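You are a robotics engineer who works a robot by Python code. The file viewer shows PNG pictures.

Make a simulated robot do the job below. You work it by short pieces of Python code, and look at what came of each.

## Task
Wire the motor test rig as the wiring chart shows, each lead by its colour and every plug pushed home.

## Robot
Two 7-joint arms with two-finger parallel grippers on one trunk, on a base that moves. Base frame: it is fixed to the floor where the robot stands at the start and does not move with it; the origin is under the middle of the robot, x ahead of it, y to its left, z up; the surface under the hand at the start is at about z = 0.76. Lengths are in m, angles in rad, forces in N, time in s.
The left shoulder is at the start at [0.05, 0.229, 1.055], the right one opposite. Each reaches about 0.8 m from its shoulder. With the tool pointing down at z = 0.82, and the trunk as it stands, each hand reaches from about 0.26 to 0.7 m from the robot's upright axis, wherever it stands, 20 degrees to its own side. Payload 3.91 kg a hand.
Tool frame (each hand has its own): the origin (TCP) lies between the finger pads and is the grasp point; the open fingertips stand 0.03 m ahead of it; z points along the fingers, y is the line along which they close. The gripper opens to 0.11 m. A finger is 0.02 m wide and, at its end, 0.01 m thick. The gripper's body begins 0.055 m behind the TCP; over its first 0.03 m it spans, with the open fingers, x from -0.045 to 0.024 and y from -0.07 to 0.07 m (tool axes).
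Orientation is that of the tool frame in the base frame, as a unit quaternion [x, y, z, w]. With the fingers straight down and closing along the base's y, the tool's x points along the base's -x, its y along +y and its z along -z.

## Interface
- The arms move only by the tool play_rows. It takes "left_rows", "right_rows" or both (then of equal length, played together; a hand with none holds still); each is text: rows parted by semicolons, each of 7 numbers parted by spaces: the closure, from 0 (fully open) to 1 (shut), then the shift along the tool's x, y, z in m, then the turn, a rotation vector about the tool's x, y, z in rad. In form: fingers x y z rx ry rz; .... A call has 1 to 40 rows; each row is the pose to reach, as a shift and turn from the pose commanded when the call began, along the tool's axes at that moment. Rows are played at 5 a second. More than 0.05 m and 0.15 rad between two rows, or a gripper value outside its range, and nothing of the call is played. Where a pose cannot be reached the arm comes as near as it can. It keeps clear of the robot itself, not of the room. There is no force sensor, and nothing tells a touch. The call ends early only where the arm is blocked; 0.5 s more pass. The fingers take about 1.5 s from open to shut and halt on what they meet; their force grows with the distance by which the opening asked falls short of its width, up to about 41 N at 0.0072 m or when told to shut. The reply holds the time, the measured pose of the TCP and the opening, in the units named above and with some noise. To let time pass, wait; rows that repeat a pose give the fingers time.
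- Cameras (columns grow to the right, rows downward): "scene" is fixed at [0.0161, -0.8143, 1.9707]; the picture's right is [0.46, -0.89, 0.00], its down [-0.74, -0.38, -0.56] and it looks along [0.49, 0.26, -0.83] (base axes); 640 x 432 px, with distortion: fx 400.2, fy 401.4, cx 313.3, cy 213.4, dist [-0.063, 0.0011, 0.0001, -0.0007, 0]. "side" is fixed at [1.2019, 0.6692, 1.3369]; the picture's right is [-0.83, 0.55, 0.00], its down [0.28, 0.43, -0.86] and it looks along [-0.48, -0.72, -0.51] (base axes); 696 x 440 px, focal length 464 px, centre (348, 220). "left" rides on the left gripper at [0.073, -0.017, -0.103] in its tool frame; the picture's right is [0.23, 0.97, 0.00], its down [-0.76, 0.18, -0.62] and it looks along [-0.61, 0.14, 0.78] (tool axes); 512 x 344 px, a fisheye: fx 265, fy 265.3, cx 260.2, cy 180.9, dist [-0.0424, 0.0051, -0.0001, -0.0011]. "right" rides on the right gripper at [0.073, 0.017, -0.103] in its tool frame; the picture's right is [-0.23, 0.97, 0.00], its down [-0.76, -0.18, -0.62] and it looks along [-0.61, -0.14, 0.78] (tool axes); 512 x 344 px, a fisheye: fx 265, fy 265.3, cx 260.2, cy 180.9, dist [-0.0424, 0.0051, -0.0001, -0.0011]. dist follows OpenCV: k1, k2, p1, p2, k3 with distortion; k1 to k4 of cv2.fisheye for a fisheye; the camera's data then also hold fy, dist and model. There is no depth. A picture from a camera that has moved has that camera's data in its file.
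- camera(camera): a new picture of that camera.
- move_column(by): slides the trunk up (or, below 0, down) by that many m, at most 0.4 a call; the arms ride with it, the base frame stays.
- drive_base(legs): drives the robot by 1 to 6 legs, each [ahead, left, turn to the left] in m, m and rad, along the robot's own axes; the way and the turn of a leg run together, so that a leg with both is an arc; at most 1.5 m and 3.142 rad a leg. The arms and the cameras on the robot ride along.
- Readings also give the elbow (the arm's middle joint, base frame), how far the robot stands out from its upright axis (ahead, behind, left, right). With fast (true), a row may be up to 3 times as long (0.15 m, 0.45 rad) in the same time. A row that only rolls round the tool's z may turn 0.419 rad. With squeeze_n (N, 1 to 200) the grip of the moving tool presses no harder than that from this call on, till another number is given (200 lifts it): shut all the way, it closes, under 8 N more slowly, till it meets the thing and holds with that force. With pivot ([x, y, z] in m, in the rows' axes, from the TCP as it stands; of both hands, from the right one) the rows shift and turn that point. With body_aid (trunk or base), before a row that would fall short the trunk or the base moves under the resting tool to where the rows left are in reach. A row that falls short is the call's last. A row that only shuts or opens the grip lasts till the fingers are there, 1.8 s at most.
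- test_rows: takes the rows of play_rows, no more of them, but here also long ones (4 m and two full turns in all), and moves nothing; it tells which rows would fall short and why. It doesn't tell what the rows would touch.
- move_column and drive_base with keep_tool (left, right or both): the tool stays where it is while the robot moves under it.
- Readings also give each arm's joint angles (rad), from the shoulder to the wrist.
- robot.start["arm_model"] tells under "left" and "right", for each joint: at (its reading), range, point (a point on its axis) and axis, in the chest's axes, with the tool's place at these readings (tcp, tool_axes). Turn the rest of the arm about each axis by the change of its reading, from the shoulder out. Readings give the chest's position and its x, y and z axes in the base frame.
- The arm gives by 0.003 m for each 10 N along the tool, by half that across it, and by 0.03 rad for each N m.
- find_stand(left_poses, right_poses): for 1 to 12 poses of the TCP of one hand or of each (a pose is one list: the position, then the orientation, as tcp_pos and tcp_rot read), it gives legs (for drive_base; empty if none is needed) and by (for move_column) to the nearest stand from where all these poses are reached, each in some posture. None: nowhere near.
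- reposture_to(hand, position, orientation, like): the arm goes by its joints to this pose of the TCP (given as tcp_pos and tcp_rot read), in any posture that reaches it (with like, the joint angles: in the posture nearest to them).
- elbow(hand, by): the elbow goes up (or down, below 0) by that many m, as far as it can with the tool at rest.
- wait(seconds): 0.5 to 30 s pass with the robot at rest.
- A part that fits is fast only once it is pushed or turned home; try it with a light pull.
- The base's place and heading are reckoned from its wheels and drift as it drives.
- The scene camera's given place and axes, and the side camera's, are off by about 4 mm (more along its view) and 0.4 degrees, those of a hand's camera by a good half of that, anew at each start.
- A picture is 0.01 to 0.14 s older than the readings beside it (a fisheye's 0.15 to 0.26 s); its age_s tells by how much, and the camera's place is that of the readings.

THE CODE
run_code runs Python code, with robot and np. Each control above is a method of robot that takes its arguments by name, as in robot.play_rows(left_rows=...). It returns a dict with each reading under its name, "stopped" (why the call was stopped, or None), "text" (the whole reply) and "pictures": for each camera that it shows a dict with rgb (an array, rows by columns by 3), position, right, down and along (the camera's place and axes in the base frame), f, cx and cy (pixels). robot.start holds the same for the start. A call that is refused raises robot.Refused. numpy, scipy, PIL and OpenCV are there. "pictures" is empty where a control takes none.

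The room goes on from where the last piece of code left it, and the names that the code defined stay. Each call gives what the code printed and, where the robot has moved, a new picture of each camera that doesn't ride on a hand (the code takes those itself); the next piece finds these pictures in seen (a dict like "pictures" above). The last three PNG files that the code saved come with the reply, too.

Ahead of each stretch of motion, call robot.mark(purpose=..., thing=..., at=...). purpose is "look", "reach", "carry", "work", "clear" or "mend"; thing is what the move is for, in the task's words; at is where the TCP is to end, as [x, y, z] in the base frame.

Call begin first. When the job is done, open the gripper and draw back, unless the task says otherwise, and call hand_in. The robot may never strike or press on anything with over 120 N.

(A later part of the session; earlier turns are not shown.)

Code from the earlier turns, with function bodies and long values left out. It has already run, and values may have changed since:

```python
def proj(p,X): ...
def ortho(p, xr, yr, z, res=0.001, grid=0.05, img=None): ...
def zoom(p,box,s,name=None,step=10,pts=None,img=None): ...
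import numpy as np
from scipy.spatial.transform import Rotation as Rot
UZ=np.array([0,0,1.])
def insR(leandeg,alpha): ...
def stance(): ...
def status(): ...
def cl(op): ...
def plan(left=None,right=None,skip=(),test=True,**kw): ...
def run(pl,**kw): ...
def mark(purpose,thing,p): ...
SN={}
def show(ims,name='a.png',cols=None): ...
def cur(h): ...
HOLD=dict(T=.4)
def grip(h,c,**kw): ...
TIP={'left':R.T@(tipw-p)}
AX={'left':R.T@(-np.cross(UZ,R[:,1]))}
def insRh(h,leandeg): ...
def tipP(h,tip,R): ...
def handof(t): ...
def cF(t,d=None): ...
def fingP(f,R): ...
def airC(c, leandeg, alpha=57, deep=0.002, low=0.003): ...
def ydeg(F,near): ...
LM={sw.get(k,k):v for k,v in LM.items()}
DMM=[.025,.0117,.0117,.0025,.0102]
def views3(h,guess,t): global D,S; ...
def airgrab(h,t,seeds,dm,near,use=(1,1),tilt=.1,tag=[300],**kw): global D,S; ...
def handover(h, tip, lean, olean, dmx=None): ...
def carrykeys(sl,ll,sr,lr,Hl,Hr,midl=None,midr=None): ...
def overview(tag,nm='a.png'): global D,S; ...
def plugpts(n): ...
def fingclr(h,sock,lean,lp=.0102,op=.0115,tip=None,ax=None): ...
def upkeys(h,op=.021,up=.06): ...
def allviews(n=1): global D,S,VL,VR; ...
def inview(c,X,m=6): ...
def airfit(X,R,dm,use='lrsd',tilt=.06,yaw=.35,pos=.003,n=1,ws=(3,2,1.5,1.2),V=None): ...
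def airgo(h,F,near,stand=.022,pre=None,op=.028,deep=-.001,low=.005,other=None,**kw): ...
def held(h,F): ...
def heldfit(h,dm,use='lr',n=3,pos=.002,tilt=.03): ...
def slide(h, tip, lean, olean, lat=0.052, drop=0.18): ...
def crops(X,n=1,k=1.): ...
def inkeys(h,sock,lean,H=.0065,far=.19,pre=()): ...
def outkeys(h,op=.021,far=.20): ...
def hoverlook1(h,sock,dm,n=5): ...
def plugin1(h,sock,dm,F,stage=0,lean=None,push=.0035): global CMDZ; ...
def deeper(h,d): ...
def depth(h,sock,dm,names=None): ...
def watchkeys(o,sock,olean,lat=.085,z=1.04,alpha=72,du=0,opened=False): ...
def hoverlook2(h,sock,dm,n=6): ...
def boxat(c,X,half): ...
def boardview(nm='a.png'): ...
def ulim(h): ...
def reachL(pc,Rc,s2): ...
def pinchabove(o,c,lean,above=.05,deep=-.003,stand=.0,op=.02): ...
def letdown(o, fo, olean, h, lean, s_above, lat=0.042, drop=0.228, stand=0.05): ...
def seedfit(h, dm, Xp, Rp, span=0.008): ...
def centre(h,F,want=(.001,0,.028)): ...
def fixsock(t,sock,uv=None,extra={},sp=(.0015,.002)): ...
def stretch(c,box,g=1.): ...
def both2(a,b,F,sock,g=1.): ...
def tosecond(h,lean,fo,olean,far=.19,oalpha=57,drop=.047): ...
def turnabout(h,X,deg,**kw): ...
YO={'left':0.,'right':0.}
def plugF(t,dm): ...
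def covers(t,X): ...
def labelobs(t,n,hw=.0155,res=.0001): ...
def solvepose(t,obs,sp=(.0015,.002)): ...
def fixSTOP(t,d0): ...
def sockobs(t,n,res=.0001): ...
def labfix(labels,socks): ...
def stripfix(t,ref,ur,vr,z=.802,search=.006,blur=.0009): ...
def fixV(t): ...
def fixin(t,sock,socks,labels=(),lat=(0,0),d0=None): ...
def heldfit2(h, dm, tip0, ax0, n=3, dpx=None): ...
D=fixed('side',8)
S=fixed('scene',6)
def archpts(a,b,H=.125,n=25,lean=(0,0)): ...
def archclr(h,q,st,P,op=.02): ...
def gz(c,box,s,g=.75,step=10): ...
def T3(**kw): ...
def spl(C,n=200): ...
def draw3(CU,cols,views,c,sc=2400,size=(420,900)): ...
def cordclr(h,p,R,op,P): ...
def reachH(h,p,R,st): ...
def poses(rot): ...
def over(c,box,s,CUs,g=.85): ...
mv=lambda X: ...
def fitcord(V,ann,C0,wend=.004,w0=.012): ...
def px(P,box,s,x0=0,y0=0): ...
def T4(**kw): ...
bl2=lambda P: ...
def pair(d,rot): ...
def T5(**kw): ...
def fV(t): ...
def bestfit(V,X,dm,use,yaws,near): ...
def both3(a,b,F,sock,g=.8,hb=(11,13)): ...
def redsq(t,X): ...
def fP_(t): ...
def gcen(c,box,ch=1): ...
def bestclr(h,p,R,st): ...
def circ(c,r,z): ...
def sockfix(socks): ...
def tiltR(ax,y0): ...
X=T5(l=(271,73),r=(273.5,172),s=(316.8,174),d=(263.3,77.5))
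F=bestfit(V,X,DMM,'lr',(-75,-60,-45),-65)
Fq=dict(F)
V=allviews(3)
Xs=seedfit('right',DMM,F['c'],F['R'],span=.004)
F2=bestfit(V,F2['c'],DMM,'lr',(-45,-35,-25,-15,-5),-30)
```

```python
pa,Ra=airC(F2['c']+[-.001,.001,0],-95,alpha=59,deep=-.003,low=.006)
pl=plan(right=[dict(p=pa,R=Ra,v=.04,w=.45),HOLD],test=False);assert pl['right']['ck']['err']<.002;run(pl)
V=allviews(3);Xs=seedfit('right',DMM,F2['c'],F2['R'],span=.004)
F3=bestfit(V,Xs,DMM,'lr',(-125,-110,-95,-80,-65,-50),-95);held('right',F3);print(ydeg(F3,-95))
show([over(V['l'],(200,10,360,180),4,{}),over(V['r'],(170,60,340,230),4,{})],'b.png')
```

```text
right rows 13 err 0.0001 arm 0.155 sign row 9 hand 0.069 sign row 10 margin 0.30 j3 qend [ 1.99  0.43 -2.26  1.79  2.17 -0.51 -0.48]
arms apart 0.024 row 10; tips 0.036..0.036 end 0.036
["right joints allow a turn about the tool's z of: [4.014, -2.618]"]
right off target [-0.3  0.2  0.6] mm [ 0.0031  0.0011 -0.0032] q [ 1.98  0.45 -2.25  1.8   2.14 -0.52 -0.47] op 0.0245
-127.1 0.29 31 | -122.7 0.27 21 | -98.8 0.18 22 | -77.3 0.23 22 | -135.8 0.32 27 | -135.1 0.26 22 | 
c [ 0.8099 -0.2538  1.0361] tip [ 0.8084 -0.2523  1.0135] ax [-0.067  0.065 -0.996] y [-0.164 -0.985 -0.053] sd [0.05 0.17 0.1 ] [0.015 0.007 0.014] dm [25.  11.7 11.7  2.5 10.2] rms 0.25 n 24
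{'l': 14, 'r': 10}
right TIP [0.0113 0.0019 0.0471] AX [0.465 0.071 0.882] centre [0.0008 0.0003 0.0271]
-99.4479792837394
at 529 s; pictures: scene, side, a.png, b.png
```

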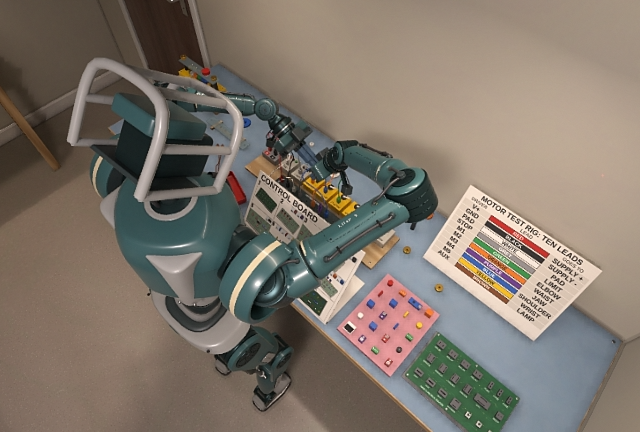

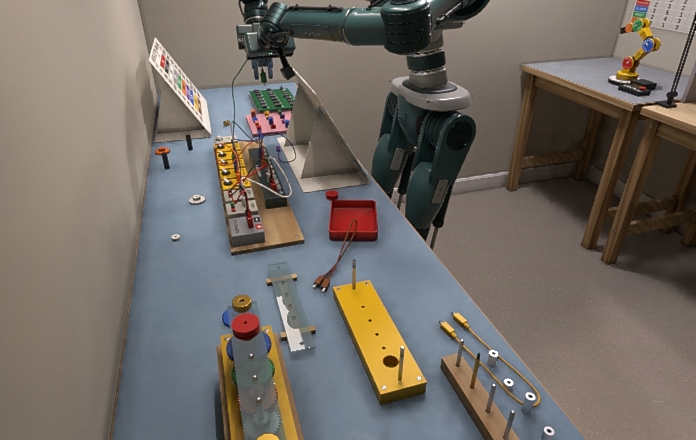

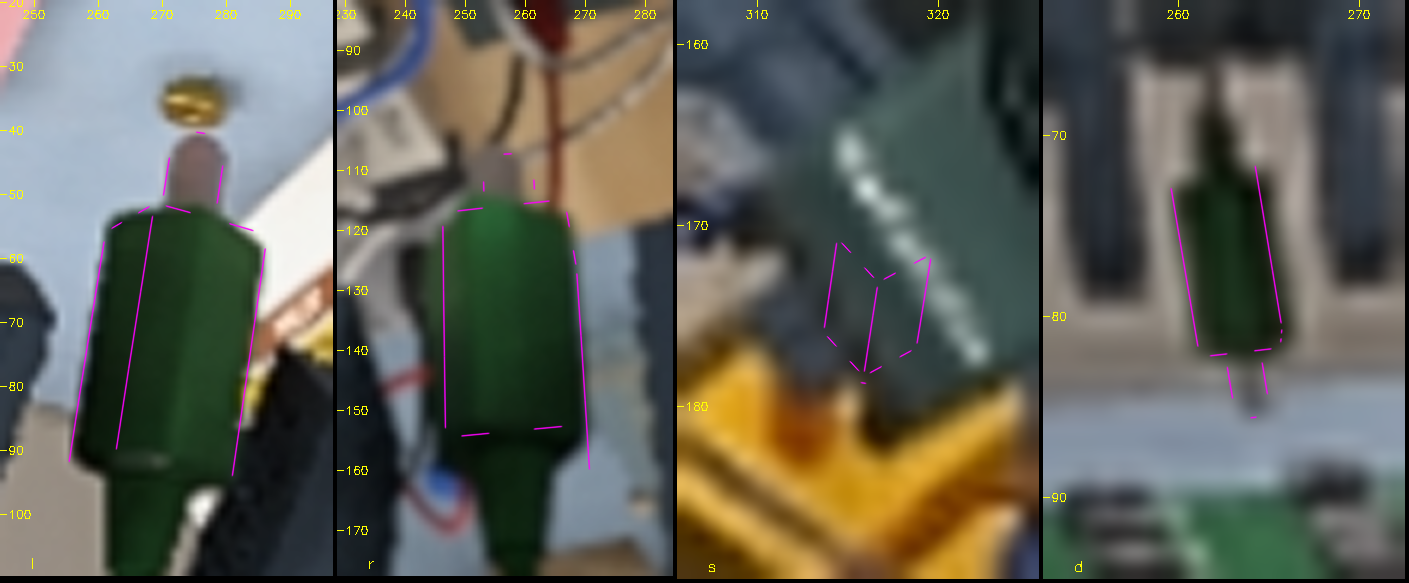

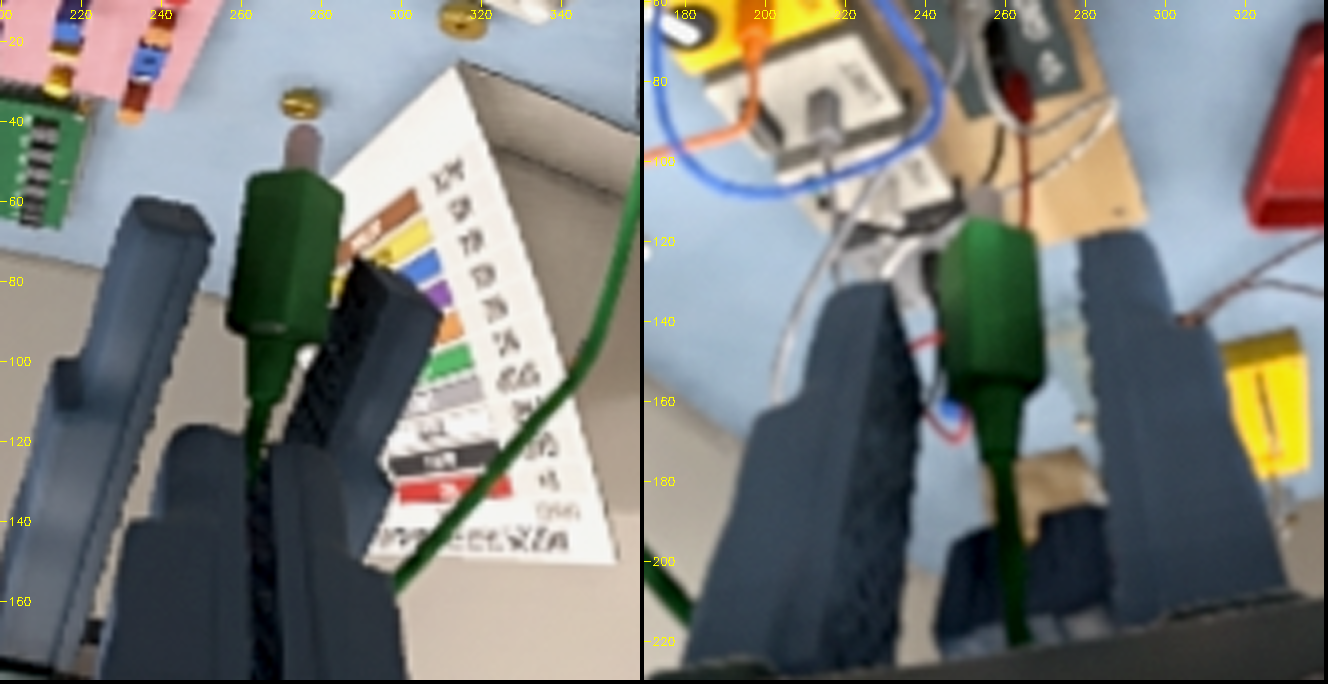

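```python
F3=airfit(F3['c'],tiltR(F3['ax'],-127),DMM,'lr',V=V,pos=.002,yaw=.08,ws=(2,1.5,1.2));print(ydeg(F3,-120))
pa,Ra=airC(F3['c'],-84,alpha=56,deep=-.003,low=.006)
pl=plan(right=[dict(p=pa,R=Ra,v=.03,w=.4,c=cl(.022)),dict(T=.2)],test=False);assert pl['right']['ck']['err']<.002;run(pl)
r=grip('right',1.0)
V=allviews(3);Xs=seedfit('right',DMM,F3['c'],F3['R'],span=.004)
F=airfit(Xs,F3['R'],DMM,'lr',V=V,pos=.002,yaw=.15,ws=(2.5,1.8,1.3));held('right',F);print(ydeg(F,-125))
```

```text
c [ 0.8107 -0.2543  1.0356] tip [ 0.8091 -0.2537  1.0129] ax [-0.072  0.023 -0.997] y [-0.594 -0.804  0.024] sd [0.06 0.14 0.08] [0.01  0.01  0.019] dm [25.  11.7 11.7  2.5 10.2] rms 0.26 n 27
{'l': 14, 'r': 13}
-126.48809185172148
right rows 7 err 0.0001 arm 0.155 sign row 0 hand 0.070 sign row 0 margin 0.33 j3 qend [ 1.84  0.51 -2.1   1.7   2.22 -0.68 -0.8 ]
arms apart 0.023 row 0; tips 0.035..0.036 end 0.035
["right joints allow a turn about the tool's z of: [4.189, -2.443]"]
right off target [ 0.1 -0.  -0.2] mm [-0.0018  0.001   0.0018] q [ 1.84  0.52 -2.09  1.71  2.21 -0.69 -0.78] op 0.0217
right opening 0.0154 t 531.4
c [ 0.8105 -0.2542  1.0354] tip [ 0.8105 -0.2541  1.0127] ax [-0.001  0.007 -1.   ] y [-0.569 -0.822 -0.005] sd [0.11 0.18 0.08] [0.016 0.012 0.027] dm [25.  11.7 11.7  2.5 10.2] rms 0.24 n 18
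{'l': 9, 'r': 9}
right TIP [0.0144 0.0007 0.0465] AX [ 0.552 -0.001  0.834] centre [0.0019 0.0007 0.0276]
-124.71020846294532
at 531 s; pictures: scene, side, a.png
```

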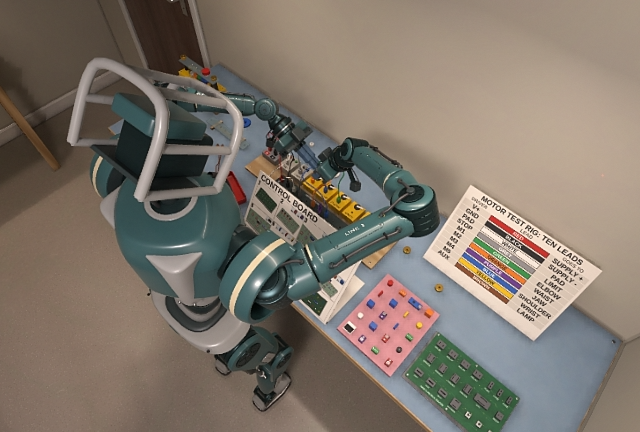

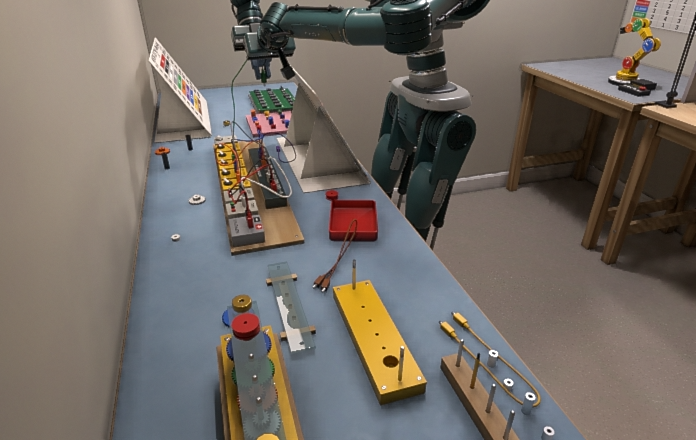

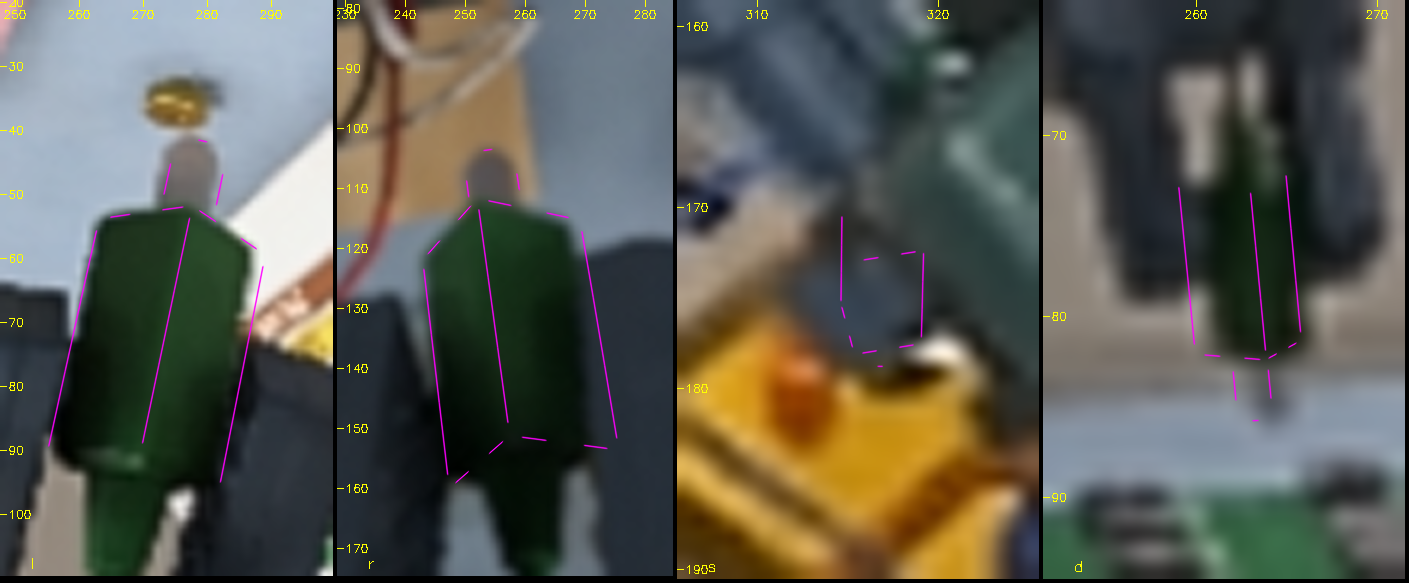

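```python
YO['right']=-41.;TIP['right'][1]=.0003;AX['right'][1]=0
for ln in(-90,-97,-104,-110,-118): print(ln,fingclr('right','M1',ln,op=.0158))
VV=dict(s=S,d=D,a=cF('L502'),b=cF('R485'),c=cF('R502'))
cands=[t for t in SN if t[0] in 'LR' and t[1:].isdigit() and int(t[1:])>=489];print(cands)
show([zoom(stretch(VV['a'],(150,0,350,110),.85),(150,0,350,110),4.5,None,10),zoom(stretch(VV['b'],(30,30,170,175),.85),(30,30,170,175),5,None,10)],'a.png')
show([zoom(stretch(S,(285,160,345,222),.9),(285,160,345,222),12,None,10),zoom(stretch(D,(210,115,285,190),.8),(210,115,285,190),10,None,10)],'b.png')
```

```text
-90 (6.6, 'M2', 0.036)
-97 (4.2, 'M2', 0.036)
-104 (2.3, 'M2', 0.036)
-110 (1.5, 'M2', 0.036)
-118 (0.0, 'M2', 0.036)
['L489', 'R489', 'L490', 'R490', 'L491', 'R491', 'L492', 'R492', 'L493', 'R493', 'L494', 'R494', 'L495', 'R495', 'L496', 'R496', 'L497', 'R497', 'L498', 'R498', 'L499', 'R499', 'L500', 'R500', 'L501', 'R501', 'L502', 'R502', 'R503', 'R504', 'R505', 'L506', 'R506', 'L507', 'R507', 'L508', 'R508', 'L509', 'R509', 'L510', 'R510', 'L511', 'R511']
at 531 s; pictures: a.png, b.png
```

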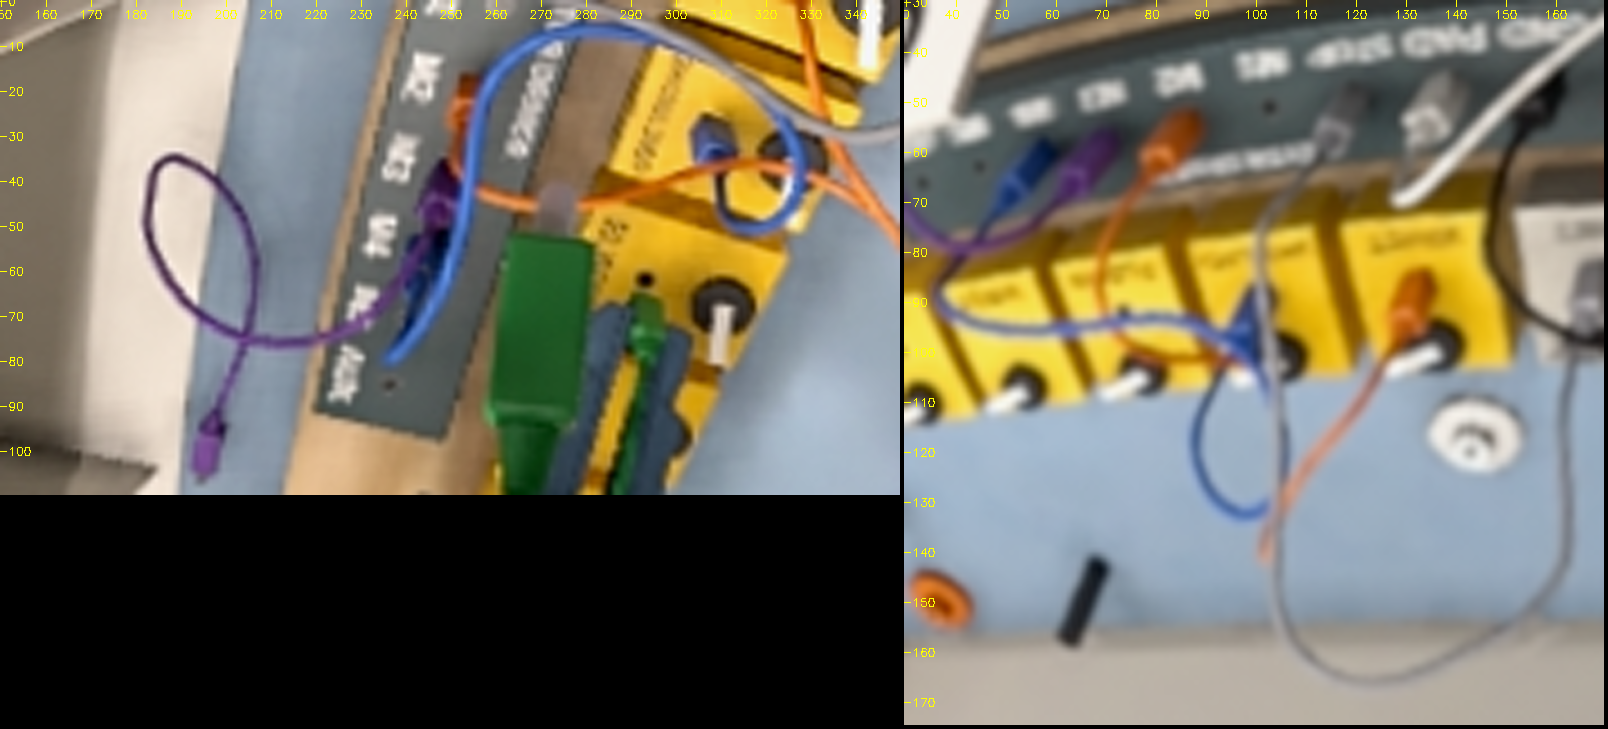

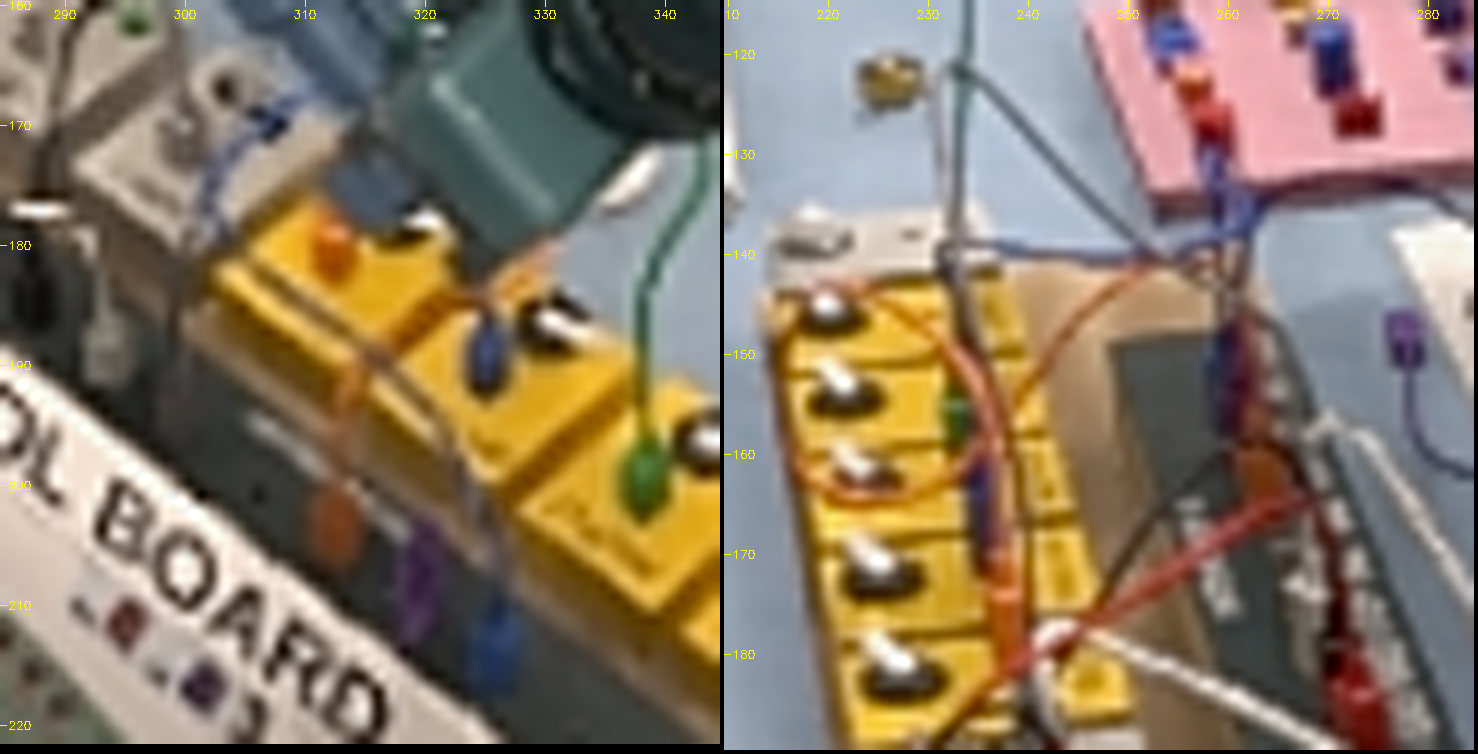

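```python
pa_=lambda P:px(P,(150,0),4.5);pb_=lambda P:px(P,(30,30),5,904);ps2=lambda P:px(P,(285,160),12);pd_=lambda P:px(P,(210,115),10,724)
top=lambda n:LM[n]+UZ*.03
CB=fitcord(VV,dict(a=pa_([(400,330),(390,360),(420,335),(455,260),(467,170),(480,90),(520,50),(600,30),(690,50),(770,105),(800,170),(780,222),(745,230),(720,195)]),
 b=pb_([(985,220),(945,290),(970,320),(1060,328),(1160,318),(1240,340),(1270,400),(1285,470),(1255,515),(1205,490),(1198,420),(1235,355)]),
 s=ps2([(500,590),(495,520),(450,435),(370,350),(270,290),(205,230),(215,170),(280,115),(485,320)]),
 d=pd_([(1222,300),(1220,220),(1170,255),(1060,257),(950,248),(965,320),(980,420)])),
 [top('M4'),(.834,-.277,.87),(.836,-.255,.90),(.838,-.21,.905),(.845,-.165,.90),(.875,-.145,.90),(.905,-.16,.90),(.912,-.195,.885),(.91,-.203,.86),top('shoulder')],.001,.03)
CO=fitcord(VV,dict(a=pa_([(457,150),(475,190),(540,208),(620,195),(700,170),(770,162),(840,190),(895,240),(850,170),(815,70),(800,5)]),
 b=pb_([(1135,185),(1105,250),(1103,310),(1140,350),(1210,358),(1265,555),(1290,490),(1340,420),(1385,360)]),
 s=ps2([(340,450),(350,390),(390,335),(450,297),(500,290),(540,260)]),
 d=pd_([(1250,400),(1235,310),(1195,262),(1140,265),(1080,320),(1020,400),(960,470),(870,503),(800,470),(775,370),(800,300),(870,295),(950,350),(995,440),(1000,540)])),
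 [top('M2'),(.835,-.215,.865),(.85,-.222,.888),(.88,-.222,.878),(.915,-.225,.85),(.95,-.225,.845),(.965,-.21,.87),(.945,-.18,.895),(.918,-.15,.878),top('waist')],.001,.03)
CP=fitcord(VV,dict(a=pa_([(430,235),(400,290),(350,330),(280,343),(210,325),(160,265),(147,200),(170,158),(215,180),(250,240),(250,320),(225,390),(208,455)]),b=pb_([(1060,200),(1020,235),(960,245),(915,220)])),
 [top('M3'),(.83,-.248,.865),(.81,-.265,.885),(.77,-.285,.86),(.735,-.30,.81),(.73,-.305,.772),(.755,-.32,.763),(.767,-.36,.763),(.764,-.395,.765),(.762,-.427,.766)],.002,.02)
CGy=archpts('STOP','limit',.125)
for n,P in(('blue',CB),('orange',CO),('purple',CP)): print(n,round(np.linalg.norm(np.diff(P,axis=0),axis=1).sum(),3),P[::14].round(3).tolist())
```

```text
cost 10.4
cost 14.2
cost 8.2
blue 0.35 [[0.834, -0.277, 0.832], [0.832, -0.282, 0.858], [0.833, -0.275, 0.878], [0.839, -0.255, 0.89], [0.841, -0.229, 0.896], [0.838, -0.202, 0.901], [0.835, -0.176, 0.906], [0.842, -0.157, 0.908], [0.861, -0.147, 0.908], [0.888, -0.148, 0.91], [0.908, -0.161, 0.91], [0.915, -0.18, 0.903], [0.912, -0.195, 0.89], [0.909, -0.203, 0.868], [0.91, -0.203, 0.839]]
orange 0.343 [[0.834, -0.213, 0.832], [0.834, -0.215, 0.854], [0.84, -0.214, 0.873], [0.852, -0.212, 0.883], [0.869, -0.209, 0.877], [0.889, -0.205, 0.859], [0.911, -0.198, 0.839], [0.934, -0.196, 0.83], [0.952, -0.196, 0.836], [0.959, -0.194, 0.856], [0.957, -0.189, 0.879], [0.947, -0.181, 0.895], [0.93, -0.169, 0.896], [0.916, -0.155, 0.878], [0.911, -0.142, 0.841]]
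purple 0.379 [[0.834, -0.245, 0.832], [0.833, -0.253, 0.852], [0.826, -0.264, 0.867], [0.81, -0.277, 0.873], [0.787, -0.286, 0.869], [0.761, -0.288, 0.851], [0.741, -0.284, 0.823], [0.731, -0.277, 0.793], [0.734, -0.278, 0.769], [0.749, -0.293, 0.757], [0.764, -0.318, 0.753], [0.77, -0.346, 0.755], [0.768, -0.373, 0.759], [0.764, -0.399, 0.762], [0.762, -0.422, 0.765]]
at 531 s; pictures: none, as the robot has not moved
```

```python
lean=-102;Ri=insRh('right',lean);s=LM['M1']
k1=[dict(T=1.3),dict(p=tipP('right',(.868,-.186,.985),Ri),R=Ri,v=.1),dict(p=tipP('right',(.87,-.181,.85),Ri),v=.08),HOLD]
k2=[dict(p=tipP('right',(.836,-.181,.845),Ri),v=.04),dict(p=tipP('right',s+UZ*.007,Ri),v=.035),HOLD]
Rw=insR(80,72);p_,R_=cur('left')
kl=[dict(c=cl(.018),T=.4),dict(T=.3),dict(p=p_-R_[:,2]*.03,v=.07),dict(p=fingP((.85,-.085,1.05),Rw),R=Rw,v=.13,w=.5)]
pl=plan(right=k1+k2+[dict(p=tipP('right',s-UZ*.011,Ri),v=.03)],left=kl,skip=('driver',),test=False)
for i,(t_,q) in enumerate(zip(pl['right']['tl'],pl['right']['ck']['Q'])):
    if i>12 and i%2==0: print(i,(t_[0]+t_[1]@TIP['right']).round(3),[round(float(cordclr('right',t_[0],t_[1],.0158,P))*1e3) for P in(CB,CO,CP,CGy)],[archclr('right',q,stance(),P)[1] for P in(CB,CP)])
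```

```text
left rows 39 err 0.0002 arm 0.127 sign row 0 hand 0.052 sign row 0 margin 0.63 j6 qend [ 1.59  0.7  -1.63  1.46  1.87 -1.38 -1.1 ]
right rows 39 err 0.0002 arm 0.036 sign row 38 hand 0.018 sign row 38 margin 0.19 j3 qend [ 1.42  0.07 -2.35  1.22  2.07 -0.22 -0.46]
arms apart 0.025 row 0; tips 0.035..0.257 end 0.257
14 [ 0.869 -0.185  0.946] [59, 83, 125, 45] [0.078, 0.134]
16 [ 0.869 -0.183  0.914] [29, 53, 103, 32] [0.047, 0.108]
18 [ 0.87  -0.182  0.882] [14, 30, 85, 28] [0.017, 0.085]
20 [ 0.87  -0.181  0.854] [3, 15, 70, 27] [0.003, 0.06]
22 [ 0.868 -0.181  0.85 ] [0, 12, 67, 25] [0.002, 0.056]
24 [ 0.854 -0.181  0.848] [-6, 9, 63, 19] [-0.002, 0.053]
26 [ 0.839 -0.181  0.845] [1, 5, 59, 21] [0.004, 0.05]
28 [ 0.835 -0.181  0.833] [-4, -1, 49, 20] [-0.002, 0.04]
30 [ 0.835 -0.181  0.819] [-6, -5, 36, 21] [-0.006, 0.029]
32 [ 0.834 -0.181  0.81 ] [-7, -8, 29, 20] [-0.002, 0.022]
34 [ 0.834 -0.181  0.805] [-6, -8, 26, 21] [-0.005, 0.019]
36 [ 0.834 -0.181  0.794] [-14, -5, 18, 20] [0.0, 0.012]
38 [ 0.834 -0.181  0.791] [-16, -5, 16, 20] [-0.001, 0.01]
at 531 s; pictures: none, as the robot has not moved
```

```python
pl=plan(right=k1,left=kl,skip=('driver',),test=False);assert max(pl[x]['ck']['err'] for x in pl)<.002
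mark('carry','green lead, second plug to M1',k2[-2]['p']);run(pl)
V=allviews(3);status()
show([zoom(SN[VR],(100,0,420,230),2.8,None,20,proj(V['r'],LM['M1'])),zoom(SN[VL],(150,0,390,170),3.6,None,20,proj(V['l'],LM['M1']))],'a.png');boardview('b.png')
```

```text
left rows 25 err 0.0002 arm 0.127 sign row 0 hand 0.052 sign row 0 margin 0.63 j6 qend [ 1.59  0.7  -1.63  1.46  1.87 -1.38 -1.1 ]
right rows 25 err 0.0001 arm 0.082 sign row 21 hand 0.062 sign row 22 margin 0.32 j3 qend [ 1.5   0.12 -2.23  1.21  2.13 -0.37 -0.54]
arms apart 0.025 row 0; tips 0.035..0.205 end 0.205
["left joints allow a turn about the tool's z of: [1.92, -4.363]", "right joints allow a turn about the tool's z of: [4.014, -2.618]"]
left off target [ 0.3 -0.9  0.1] mm [-0.0015  0.0011  0.0046] q [ 1.6   0.7  -1.63  1.46  1.88 -1.38 -1.09] op 0.0174
right off target [0.7 0.7 0.9] mm [-0.0021 -0.0015 -0.0037] q [ 1.52  0.13 -2.25  1.24  2.13 -0.36 -0.52] op 0.0154
t 536.7 stance [ 0.3488 -0.2795  0.0733  1.2643]
left p [ 0.8519 -0.0768  1.0786] z [-0.053 -0.306 -0.951] x [ 0.161  0.937 -0.311] op 0.0174 q [ 1.6   0.7  -1.63  1.46  1.88 -1.38 -1.09] armclr 0.232 sign
right p [ 0.8681 -0.1937  0.8977] z [ 0.118  0.538 -0.835] x [-0.176 -0.816 -0.55 ] op 0.0154 q [ 1.52  0.13 -2.25  1.24  2.13 -0.36 -0.52] armclr 0.081 sign
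at 539 s; pictures: scene, side, a.png, b.png
```

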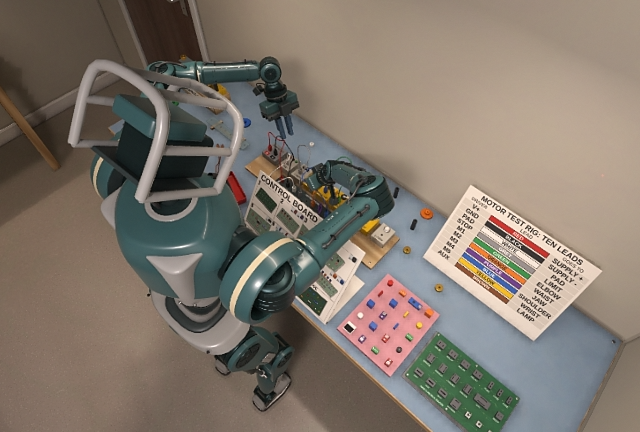

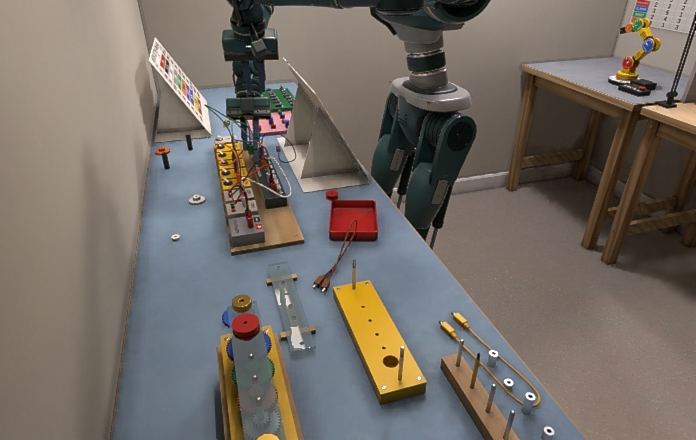

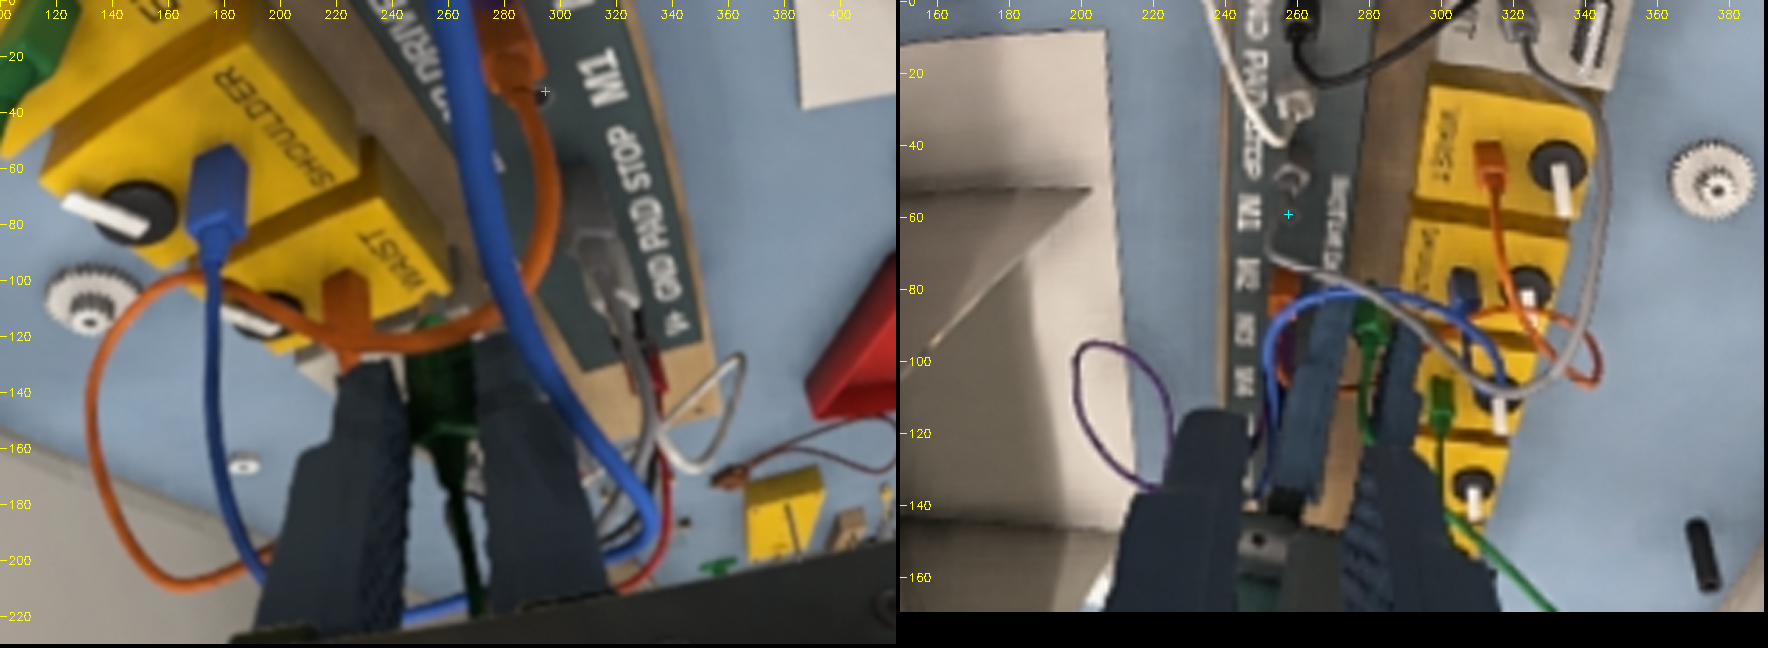

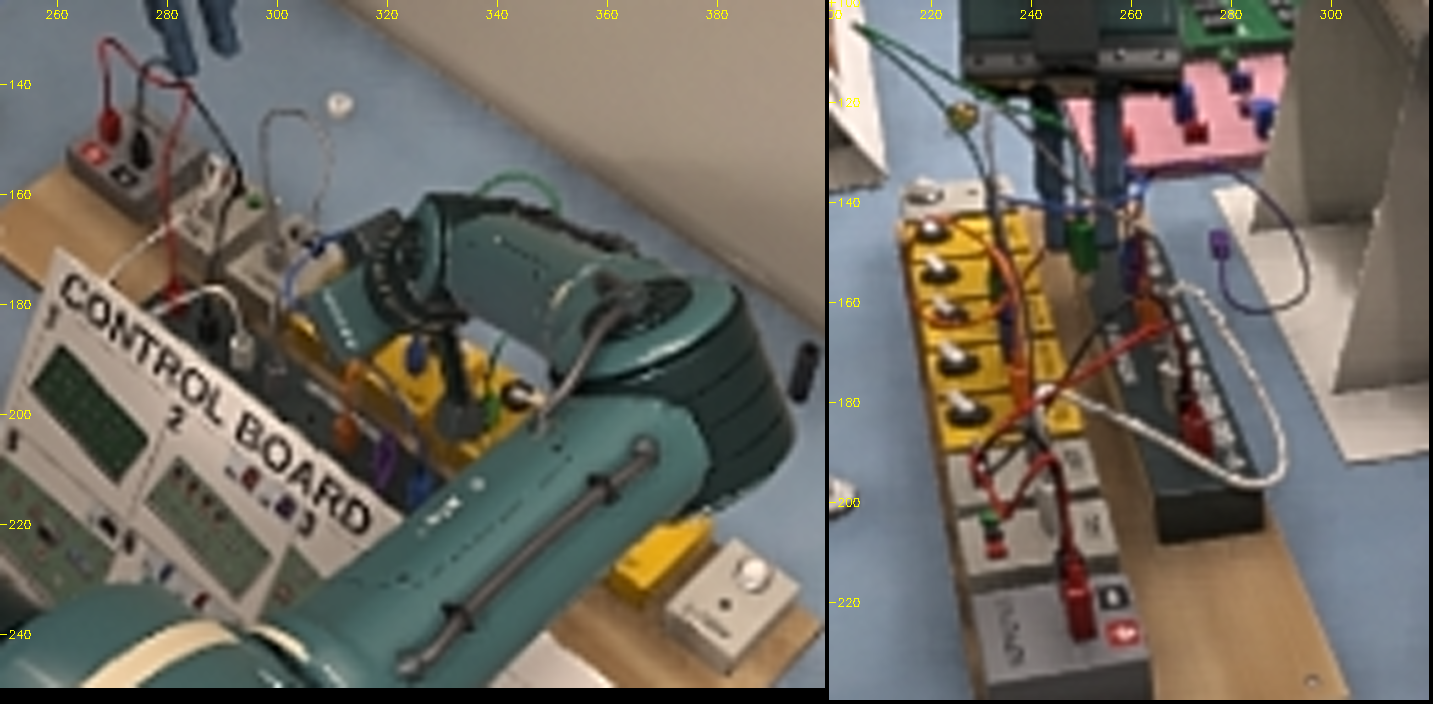

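```python
a,b=VR,VL;SN[a]['dp']=np.zeros(6);SN[b]['dp']=np.zeros(6)
print(labelobs(a,'M1'),labelobs(a,'STOP'))
show([ortho(stretch(cF(a),(270,10,340,110),.7),(.805,.85),(-.2,-.13),.8023,.0001,.01),ortho(stretch(cF(b),(235,30,280,90),.7),(.805,.85),(-.2,-.13),.8023,.0001,.01)])
for t in SN:
    if 'dp' in SN[t] and covers(t,LM['M1']):
        c=cF(t);print(t,proj(c,LM['M1']).round(),c['position'].round(2),end=' ; ')
```

```text
R512 M1 label off mm [2.35 1.7 ] size 8.9 17.2
R512 STOP label off mm [2.75 1.6 ] size 7.9 27.8
(array([ 0.8171, -0.1811,  0.8023]), array([315.1399,  27.5658])) (array([ 0.8171, -0.1492,  0.8023]), array([324.3524,  56.28  ]))
R104 [272.  17.] [ 0.86 -0.25  0.9 ] ; R105 [276.  30.] [ 0.86 -0.25  0.9 ] ; R106 [280.  44.] [ 0.86 -0.25  0.88] ; R107 [280.  43.] [ 0.86 -0.25  0.89] ; L201 [241.  21.] [ 0.87 -0.11  0.9 ] ; L112 [236.  31.] [ 0.87 -0.11  0.89] ; L113 [232.  41.] [ 0.87 -0.11  0.88] ; L114 [233.  40.] [ 0.87 -0.11  0.88] ; L202 [147. 108.] [ 0.87 -0.01  0.91] ; R202 [245.  88.] [ 0.85 -0.35  0.94] ; L115 [143. 115.] [ 0.87 -0.01  0.9 ] ; R115 [245.  88.] [ 0.85 -0.35  0.94] ; L116 [142. 122.] [ 0.87 -0.01  0.89] ; R116 [245.  87.] [ 0.85 -0.35  0.94] ; L117 [142. 122.] [ 0.87 -0.01  0.89] ; R117 [246.  88.] [ 0.85 -0.35  0.94] ; R203 [259. 126.] [ 0.82 -0.35  0.9 ] ; L203 [161.  93.] [0.87 0.01 0.93] ; R118 [264. 139.] [ 0.82 -0.35  0.89] ; L118 [161.  92.] [0.87 0.01 0.93] ; R119 [266. 148.] [ 0.82 -0.35  0.88] ; L119 [162.  92.] [0.87 0.01 0.93] ; R120 [266. 148.] [ 0.82 -0.35  0.88] ; L120 [161.  92.] [0.87 0.01 0.93] ; R406 [365.  85.] [ 0.87 -0.33  0.9 ] ; R407 [374.  96.] [ 0.88 -0.33  0.89] ; R50 [374.  96.] [ 0.88 -0.33  0.89] ; R51 [374. 100.] [ 0.87 -0.34  0.89] ; R408 [376. 107.] [ 0.87 -0.34  0.88] ; R409 [376. 107.] [ 0.87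 -0.34  0.88] ; R410 [376. 107.] [ 0.87 -0.34  0.88] ; R411 [376. 107.] [ 0.87 -0.34  0.88] ; L437 [258. 115.] [ 0.82 -0.02  0.91] ; L438 [256. 128.] [ 0.82 -0.02  0.89] ; L439 [254. 140.] [ 0.82 -0.02  0.88] ; L440 [255. 140.] [ 0.82 -0.02  0.88] ; R503 [367. 135.] [ 0.88 -0.4   0.88] ; R504 [369. 142.] [ 0.88 -0.4   0.87] ; R505 [369. 143.] [ 0.88 -0.4   0.87] ; R512 [294.  32.] [ 0.83 -0.3   0.94] ;
at 539 s; pictures: a.png
```

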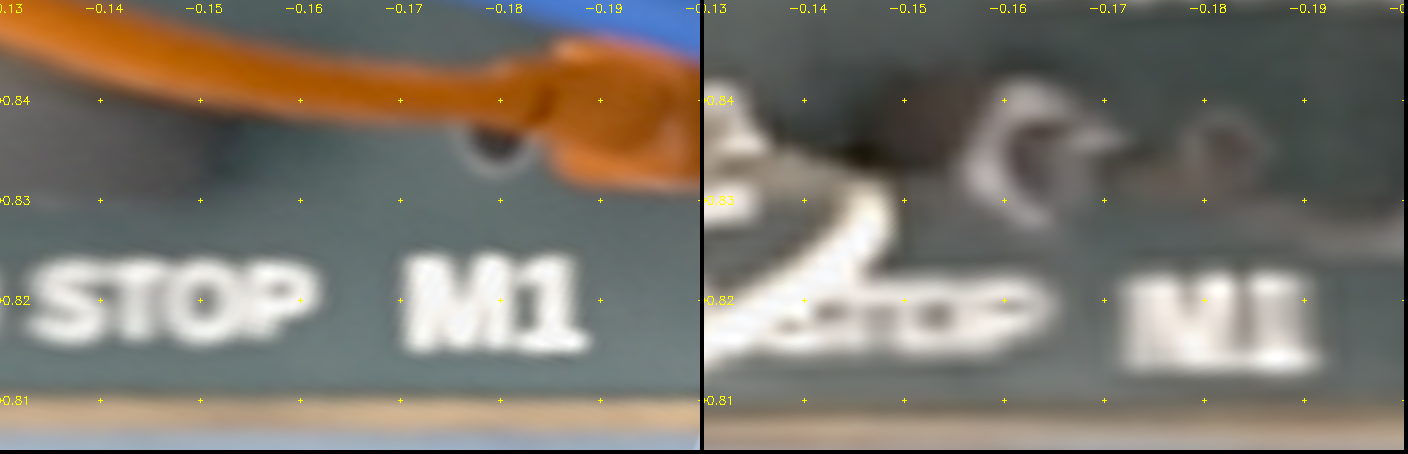

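```python
o_=np.array([.0023,.0015,0])
k2=[dict(p=tipP('right',np.array([.836,-.181,.846])+o_,Ri),v=.04),dict(p=tipP('right',s+o_+UZ*.008,Ri),v=.035),HOLD]
pl=plan(right=k2,skip=('driver',),test=False);assert pl['right']['ck']['err']<.002 and pl['right']['ck']['arm']>.035;run(pl)
V=allviews(6);a,b=VR,VL;SN[a]['hands']=SN[b]['hands']=[handof(VL),handof(VR)];status()
SN[a]['dp']=np.array([-.0023,-.0015,0,0,0,0]);SN[b]['dp']=np.array([-.0012,.0008,0,0,0,0])
show([zoom(SN[VR],(150,20,370,220),3.6,None,20,proj(cF(a),LM['M1'])),zoom(SN[VL],(190,10,350,170),4.5,None,20,proj(cF(b),LM['M1']))],'a.png');boardview('b.png')
```

```text
right rows 15 err 0.0001 arm 0.043 sign row 11 hand 0.023 sign row 12 margin 0.18 j3 qend [ 1.5   0.07 -2.37  1.29  2.07 -0.21 -0.41]
arms apart 0.137 row 0; tips 0.203..0.239 end 0.239
["right joints allow a turn about the tool's z of: [4.014, -2.793]"]
right off target [-1.8 -1.1 -1.2] mm [-0.0004  0.0003  0.0012] q [ 1.41  0.14 -2.22  1.28  1.78 -0.3  -0.26] op 0.0154
t 542.6 stance [ 0.3494 -0.2804  0.0733  1.2671]
left p [ 0.852  -0.0768  1.0787] z [-0.054 -0.306 -0.95 ] x [ 0.16   0.937 -0.311] op 0.0174 q [ 1.6   0.7  -1.63  1.46  1.88 -1.38 -1.09] armclr 0.232 sign
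right p [ 0.8321 -0.1942  0.8558] z [ 0.117  0.538 -0.835] x [-0.175 -0.817 -0.55 ] op 0.0154 q [ 1.41  0.14 -2.22  1.28  1.78 -0.3  -0.26] armclr 0.042 sign
at 543 s; pictures: scene, side, a.png, b.png
```

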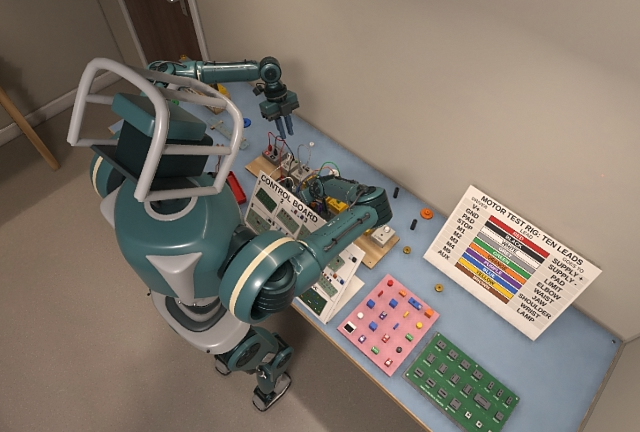

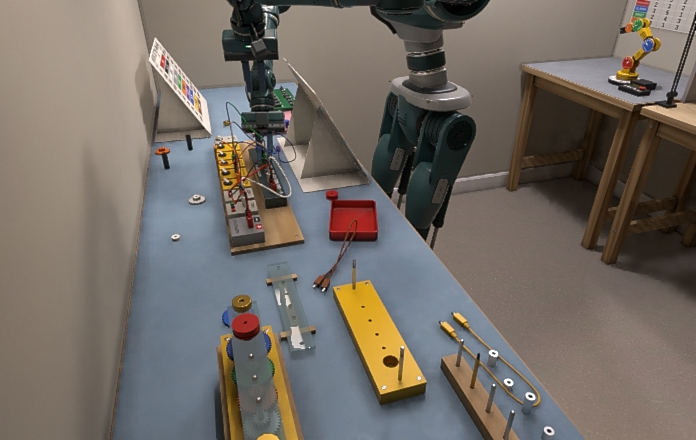

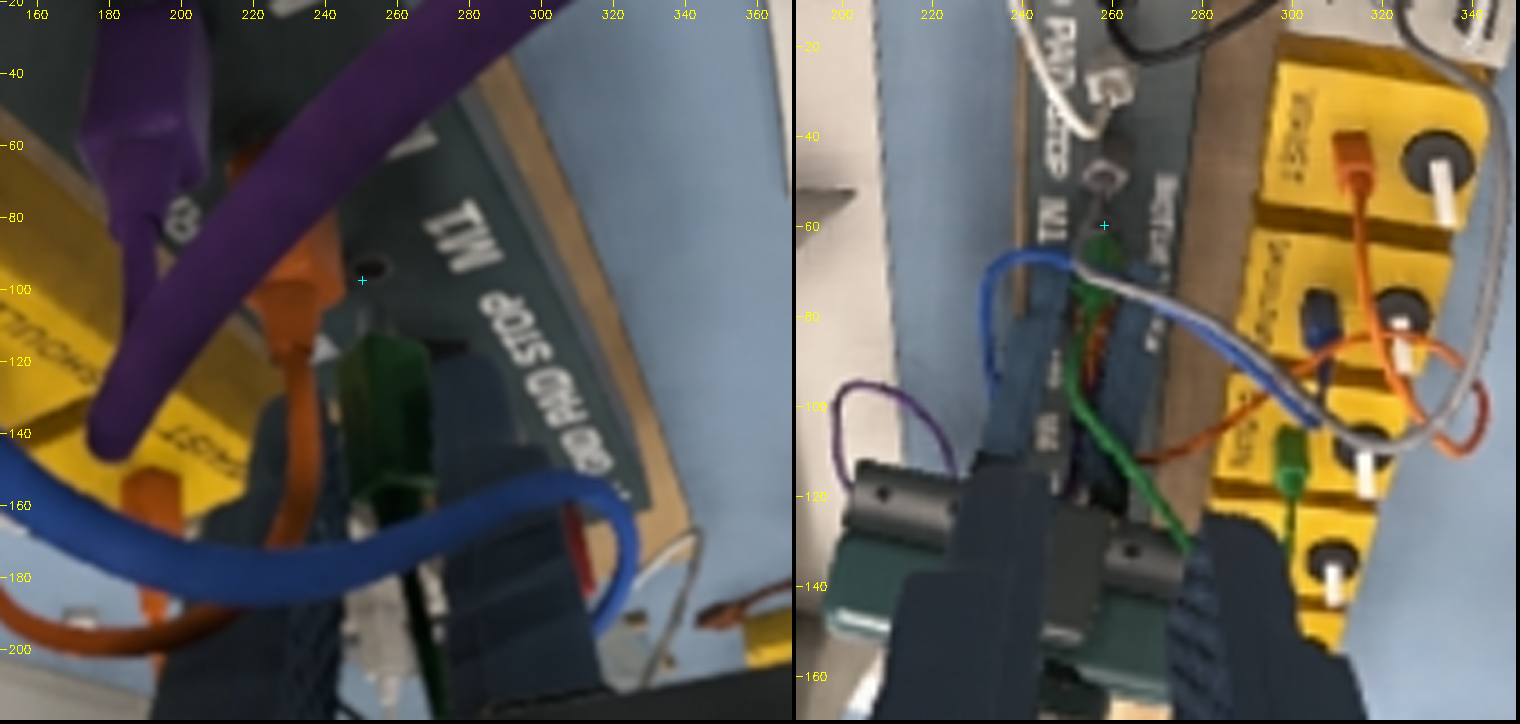

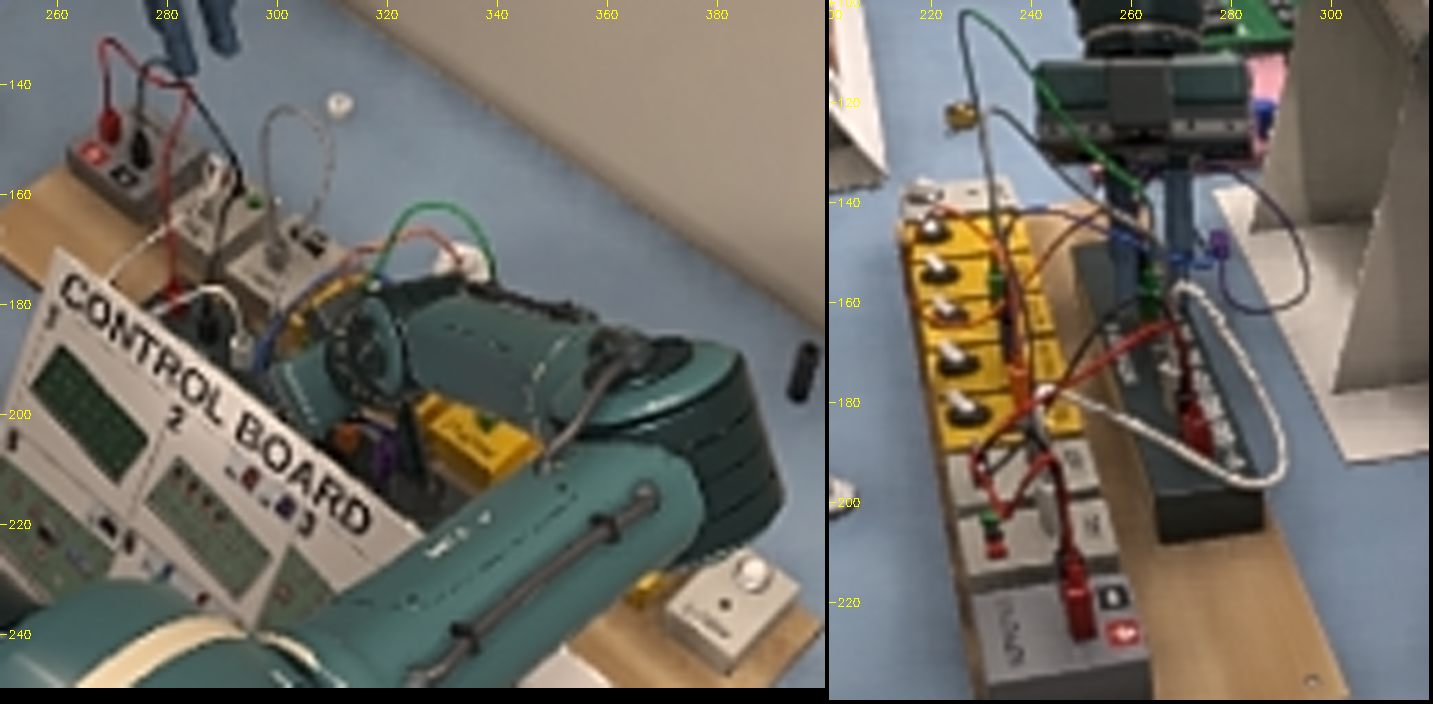

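```python
fixsock(a,'M1',(252.6,94.3))
for it in range(2): solvepose(a,[sockobs(a,'M1'),(*labelobs(a,'M1'),.3),(*labelobs(a,'STOP'),.4)])
# the left hand has not moved: carry over the socket seen in its last view
uvL=proj(cF('L512'),np.array([.8353,-.1819,.8023]));solvepose(b,[(LM['M1'],uvL,.1)])
F=plugF(a,DMM);both3(a,b,F,'M1',g=.7,hb=(14,16))
```

```text
R513 [-0.3  0.3  0.3  0.   0.   0. ] {'M1': [0.0, 0.0]}
R513 M1 socket off mm [-0.01  0.15]
R513 M1 label off mm [-0.25  0.5 ] size 9.1 17.2
R513 STOP label off mm [0.15 0.6 ] size 7.9 28.0
R513 [-0.   0.8 -0.3 -0.1 -0.3  0.6] [[0.07, 0.07], [-0.36, -0.15], [0.26, -0.21]]
R513 M1 socket off mm [ 0.   -0.08]
R513 M1 label off mm [-0.1   0.25] size 9.0 17.1
R513 STOP label off mm [0.25 0.15] size 7.9 27.7
R513 [-0.1  0.7 -0.2 -0.1 -0.3  0.6] [[0.06, 0.07], [-0.32, -0.17], [0.25, -0.22]]
L513 [-1.1  0.6 -0.3  0.3  0.5 -0.2] [[-0.01, -0.01]]
tip-socket [0.58 0.94 6.55]
at 543 s; pictures: a.png
```

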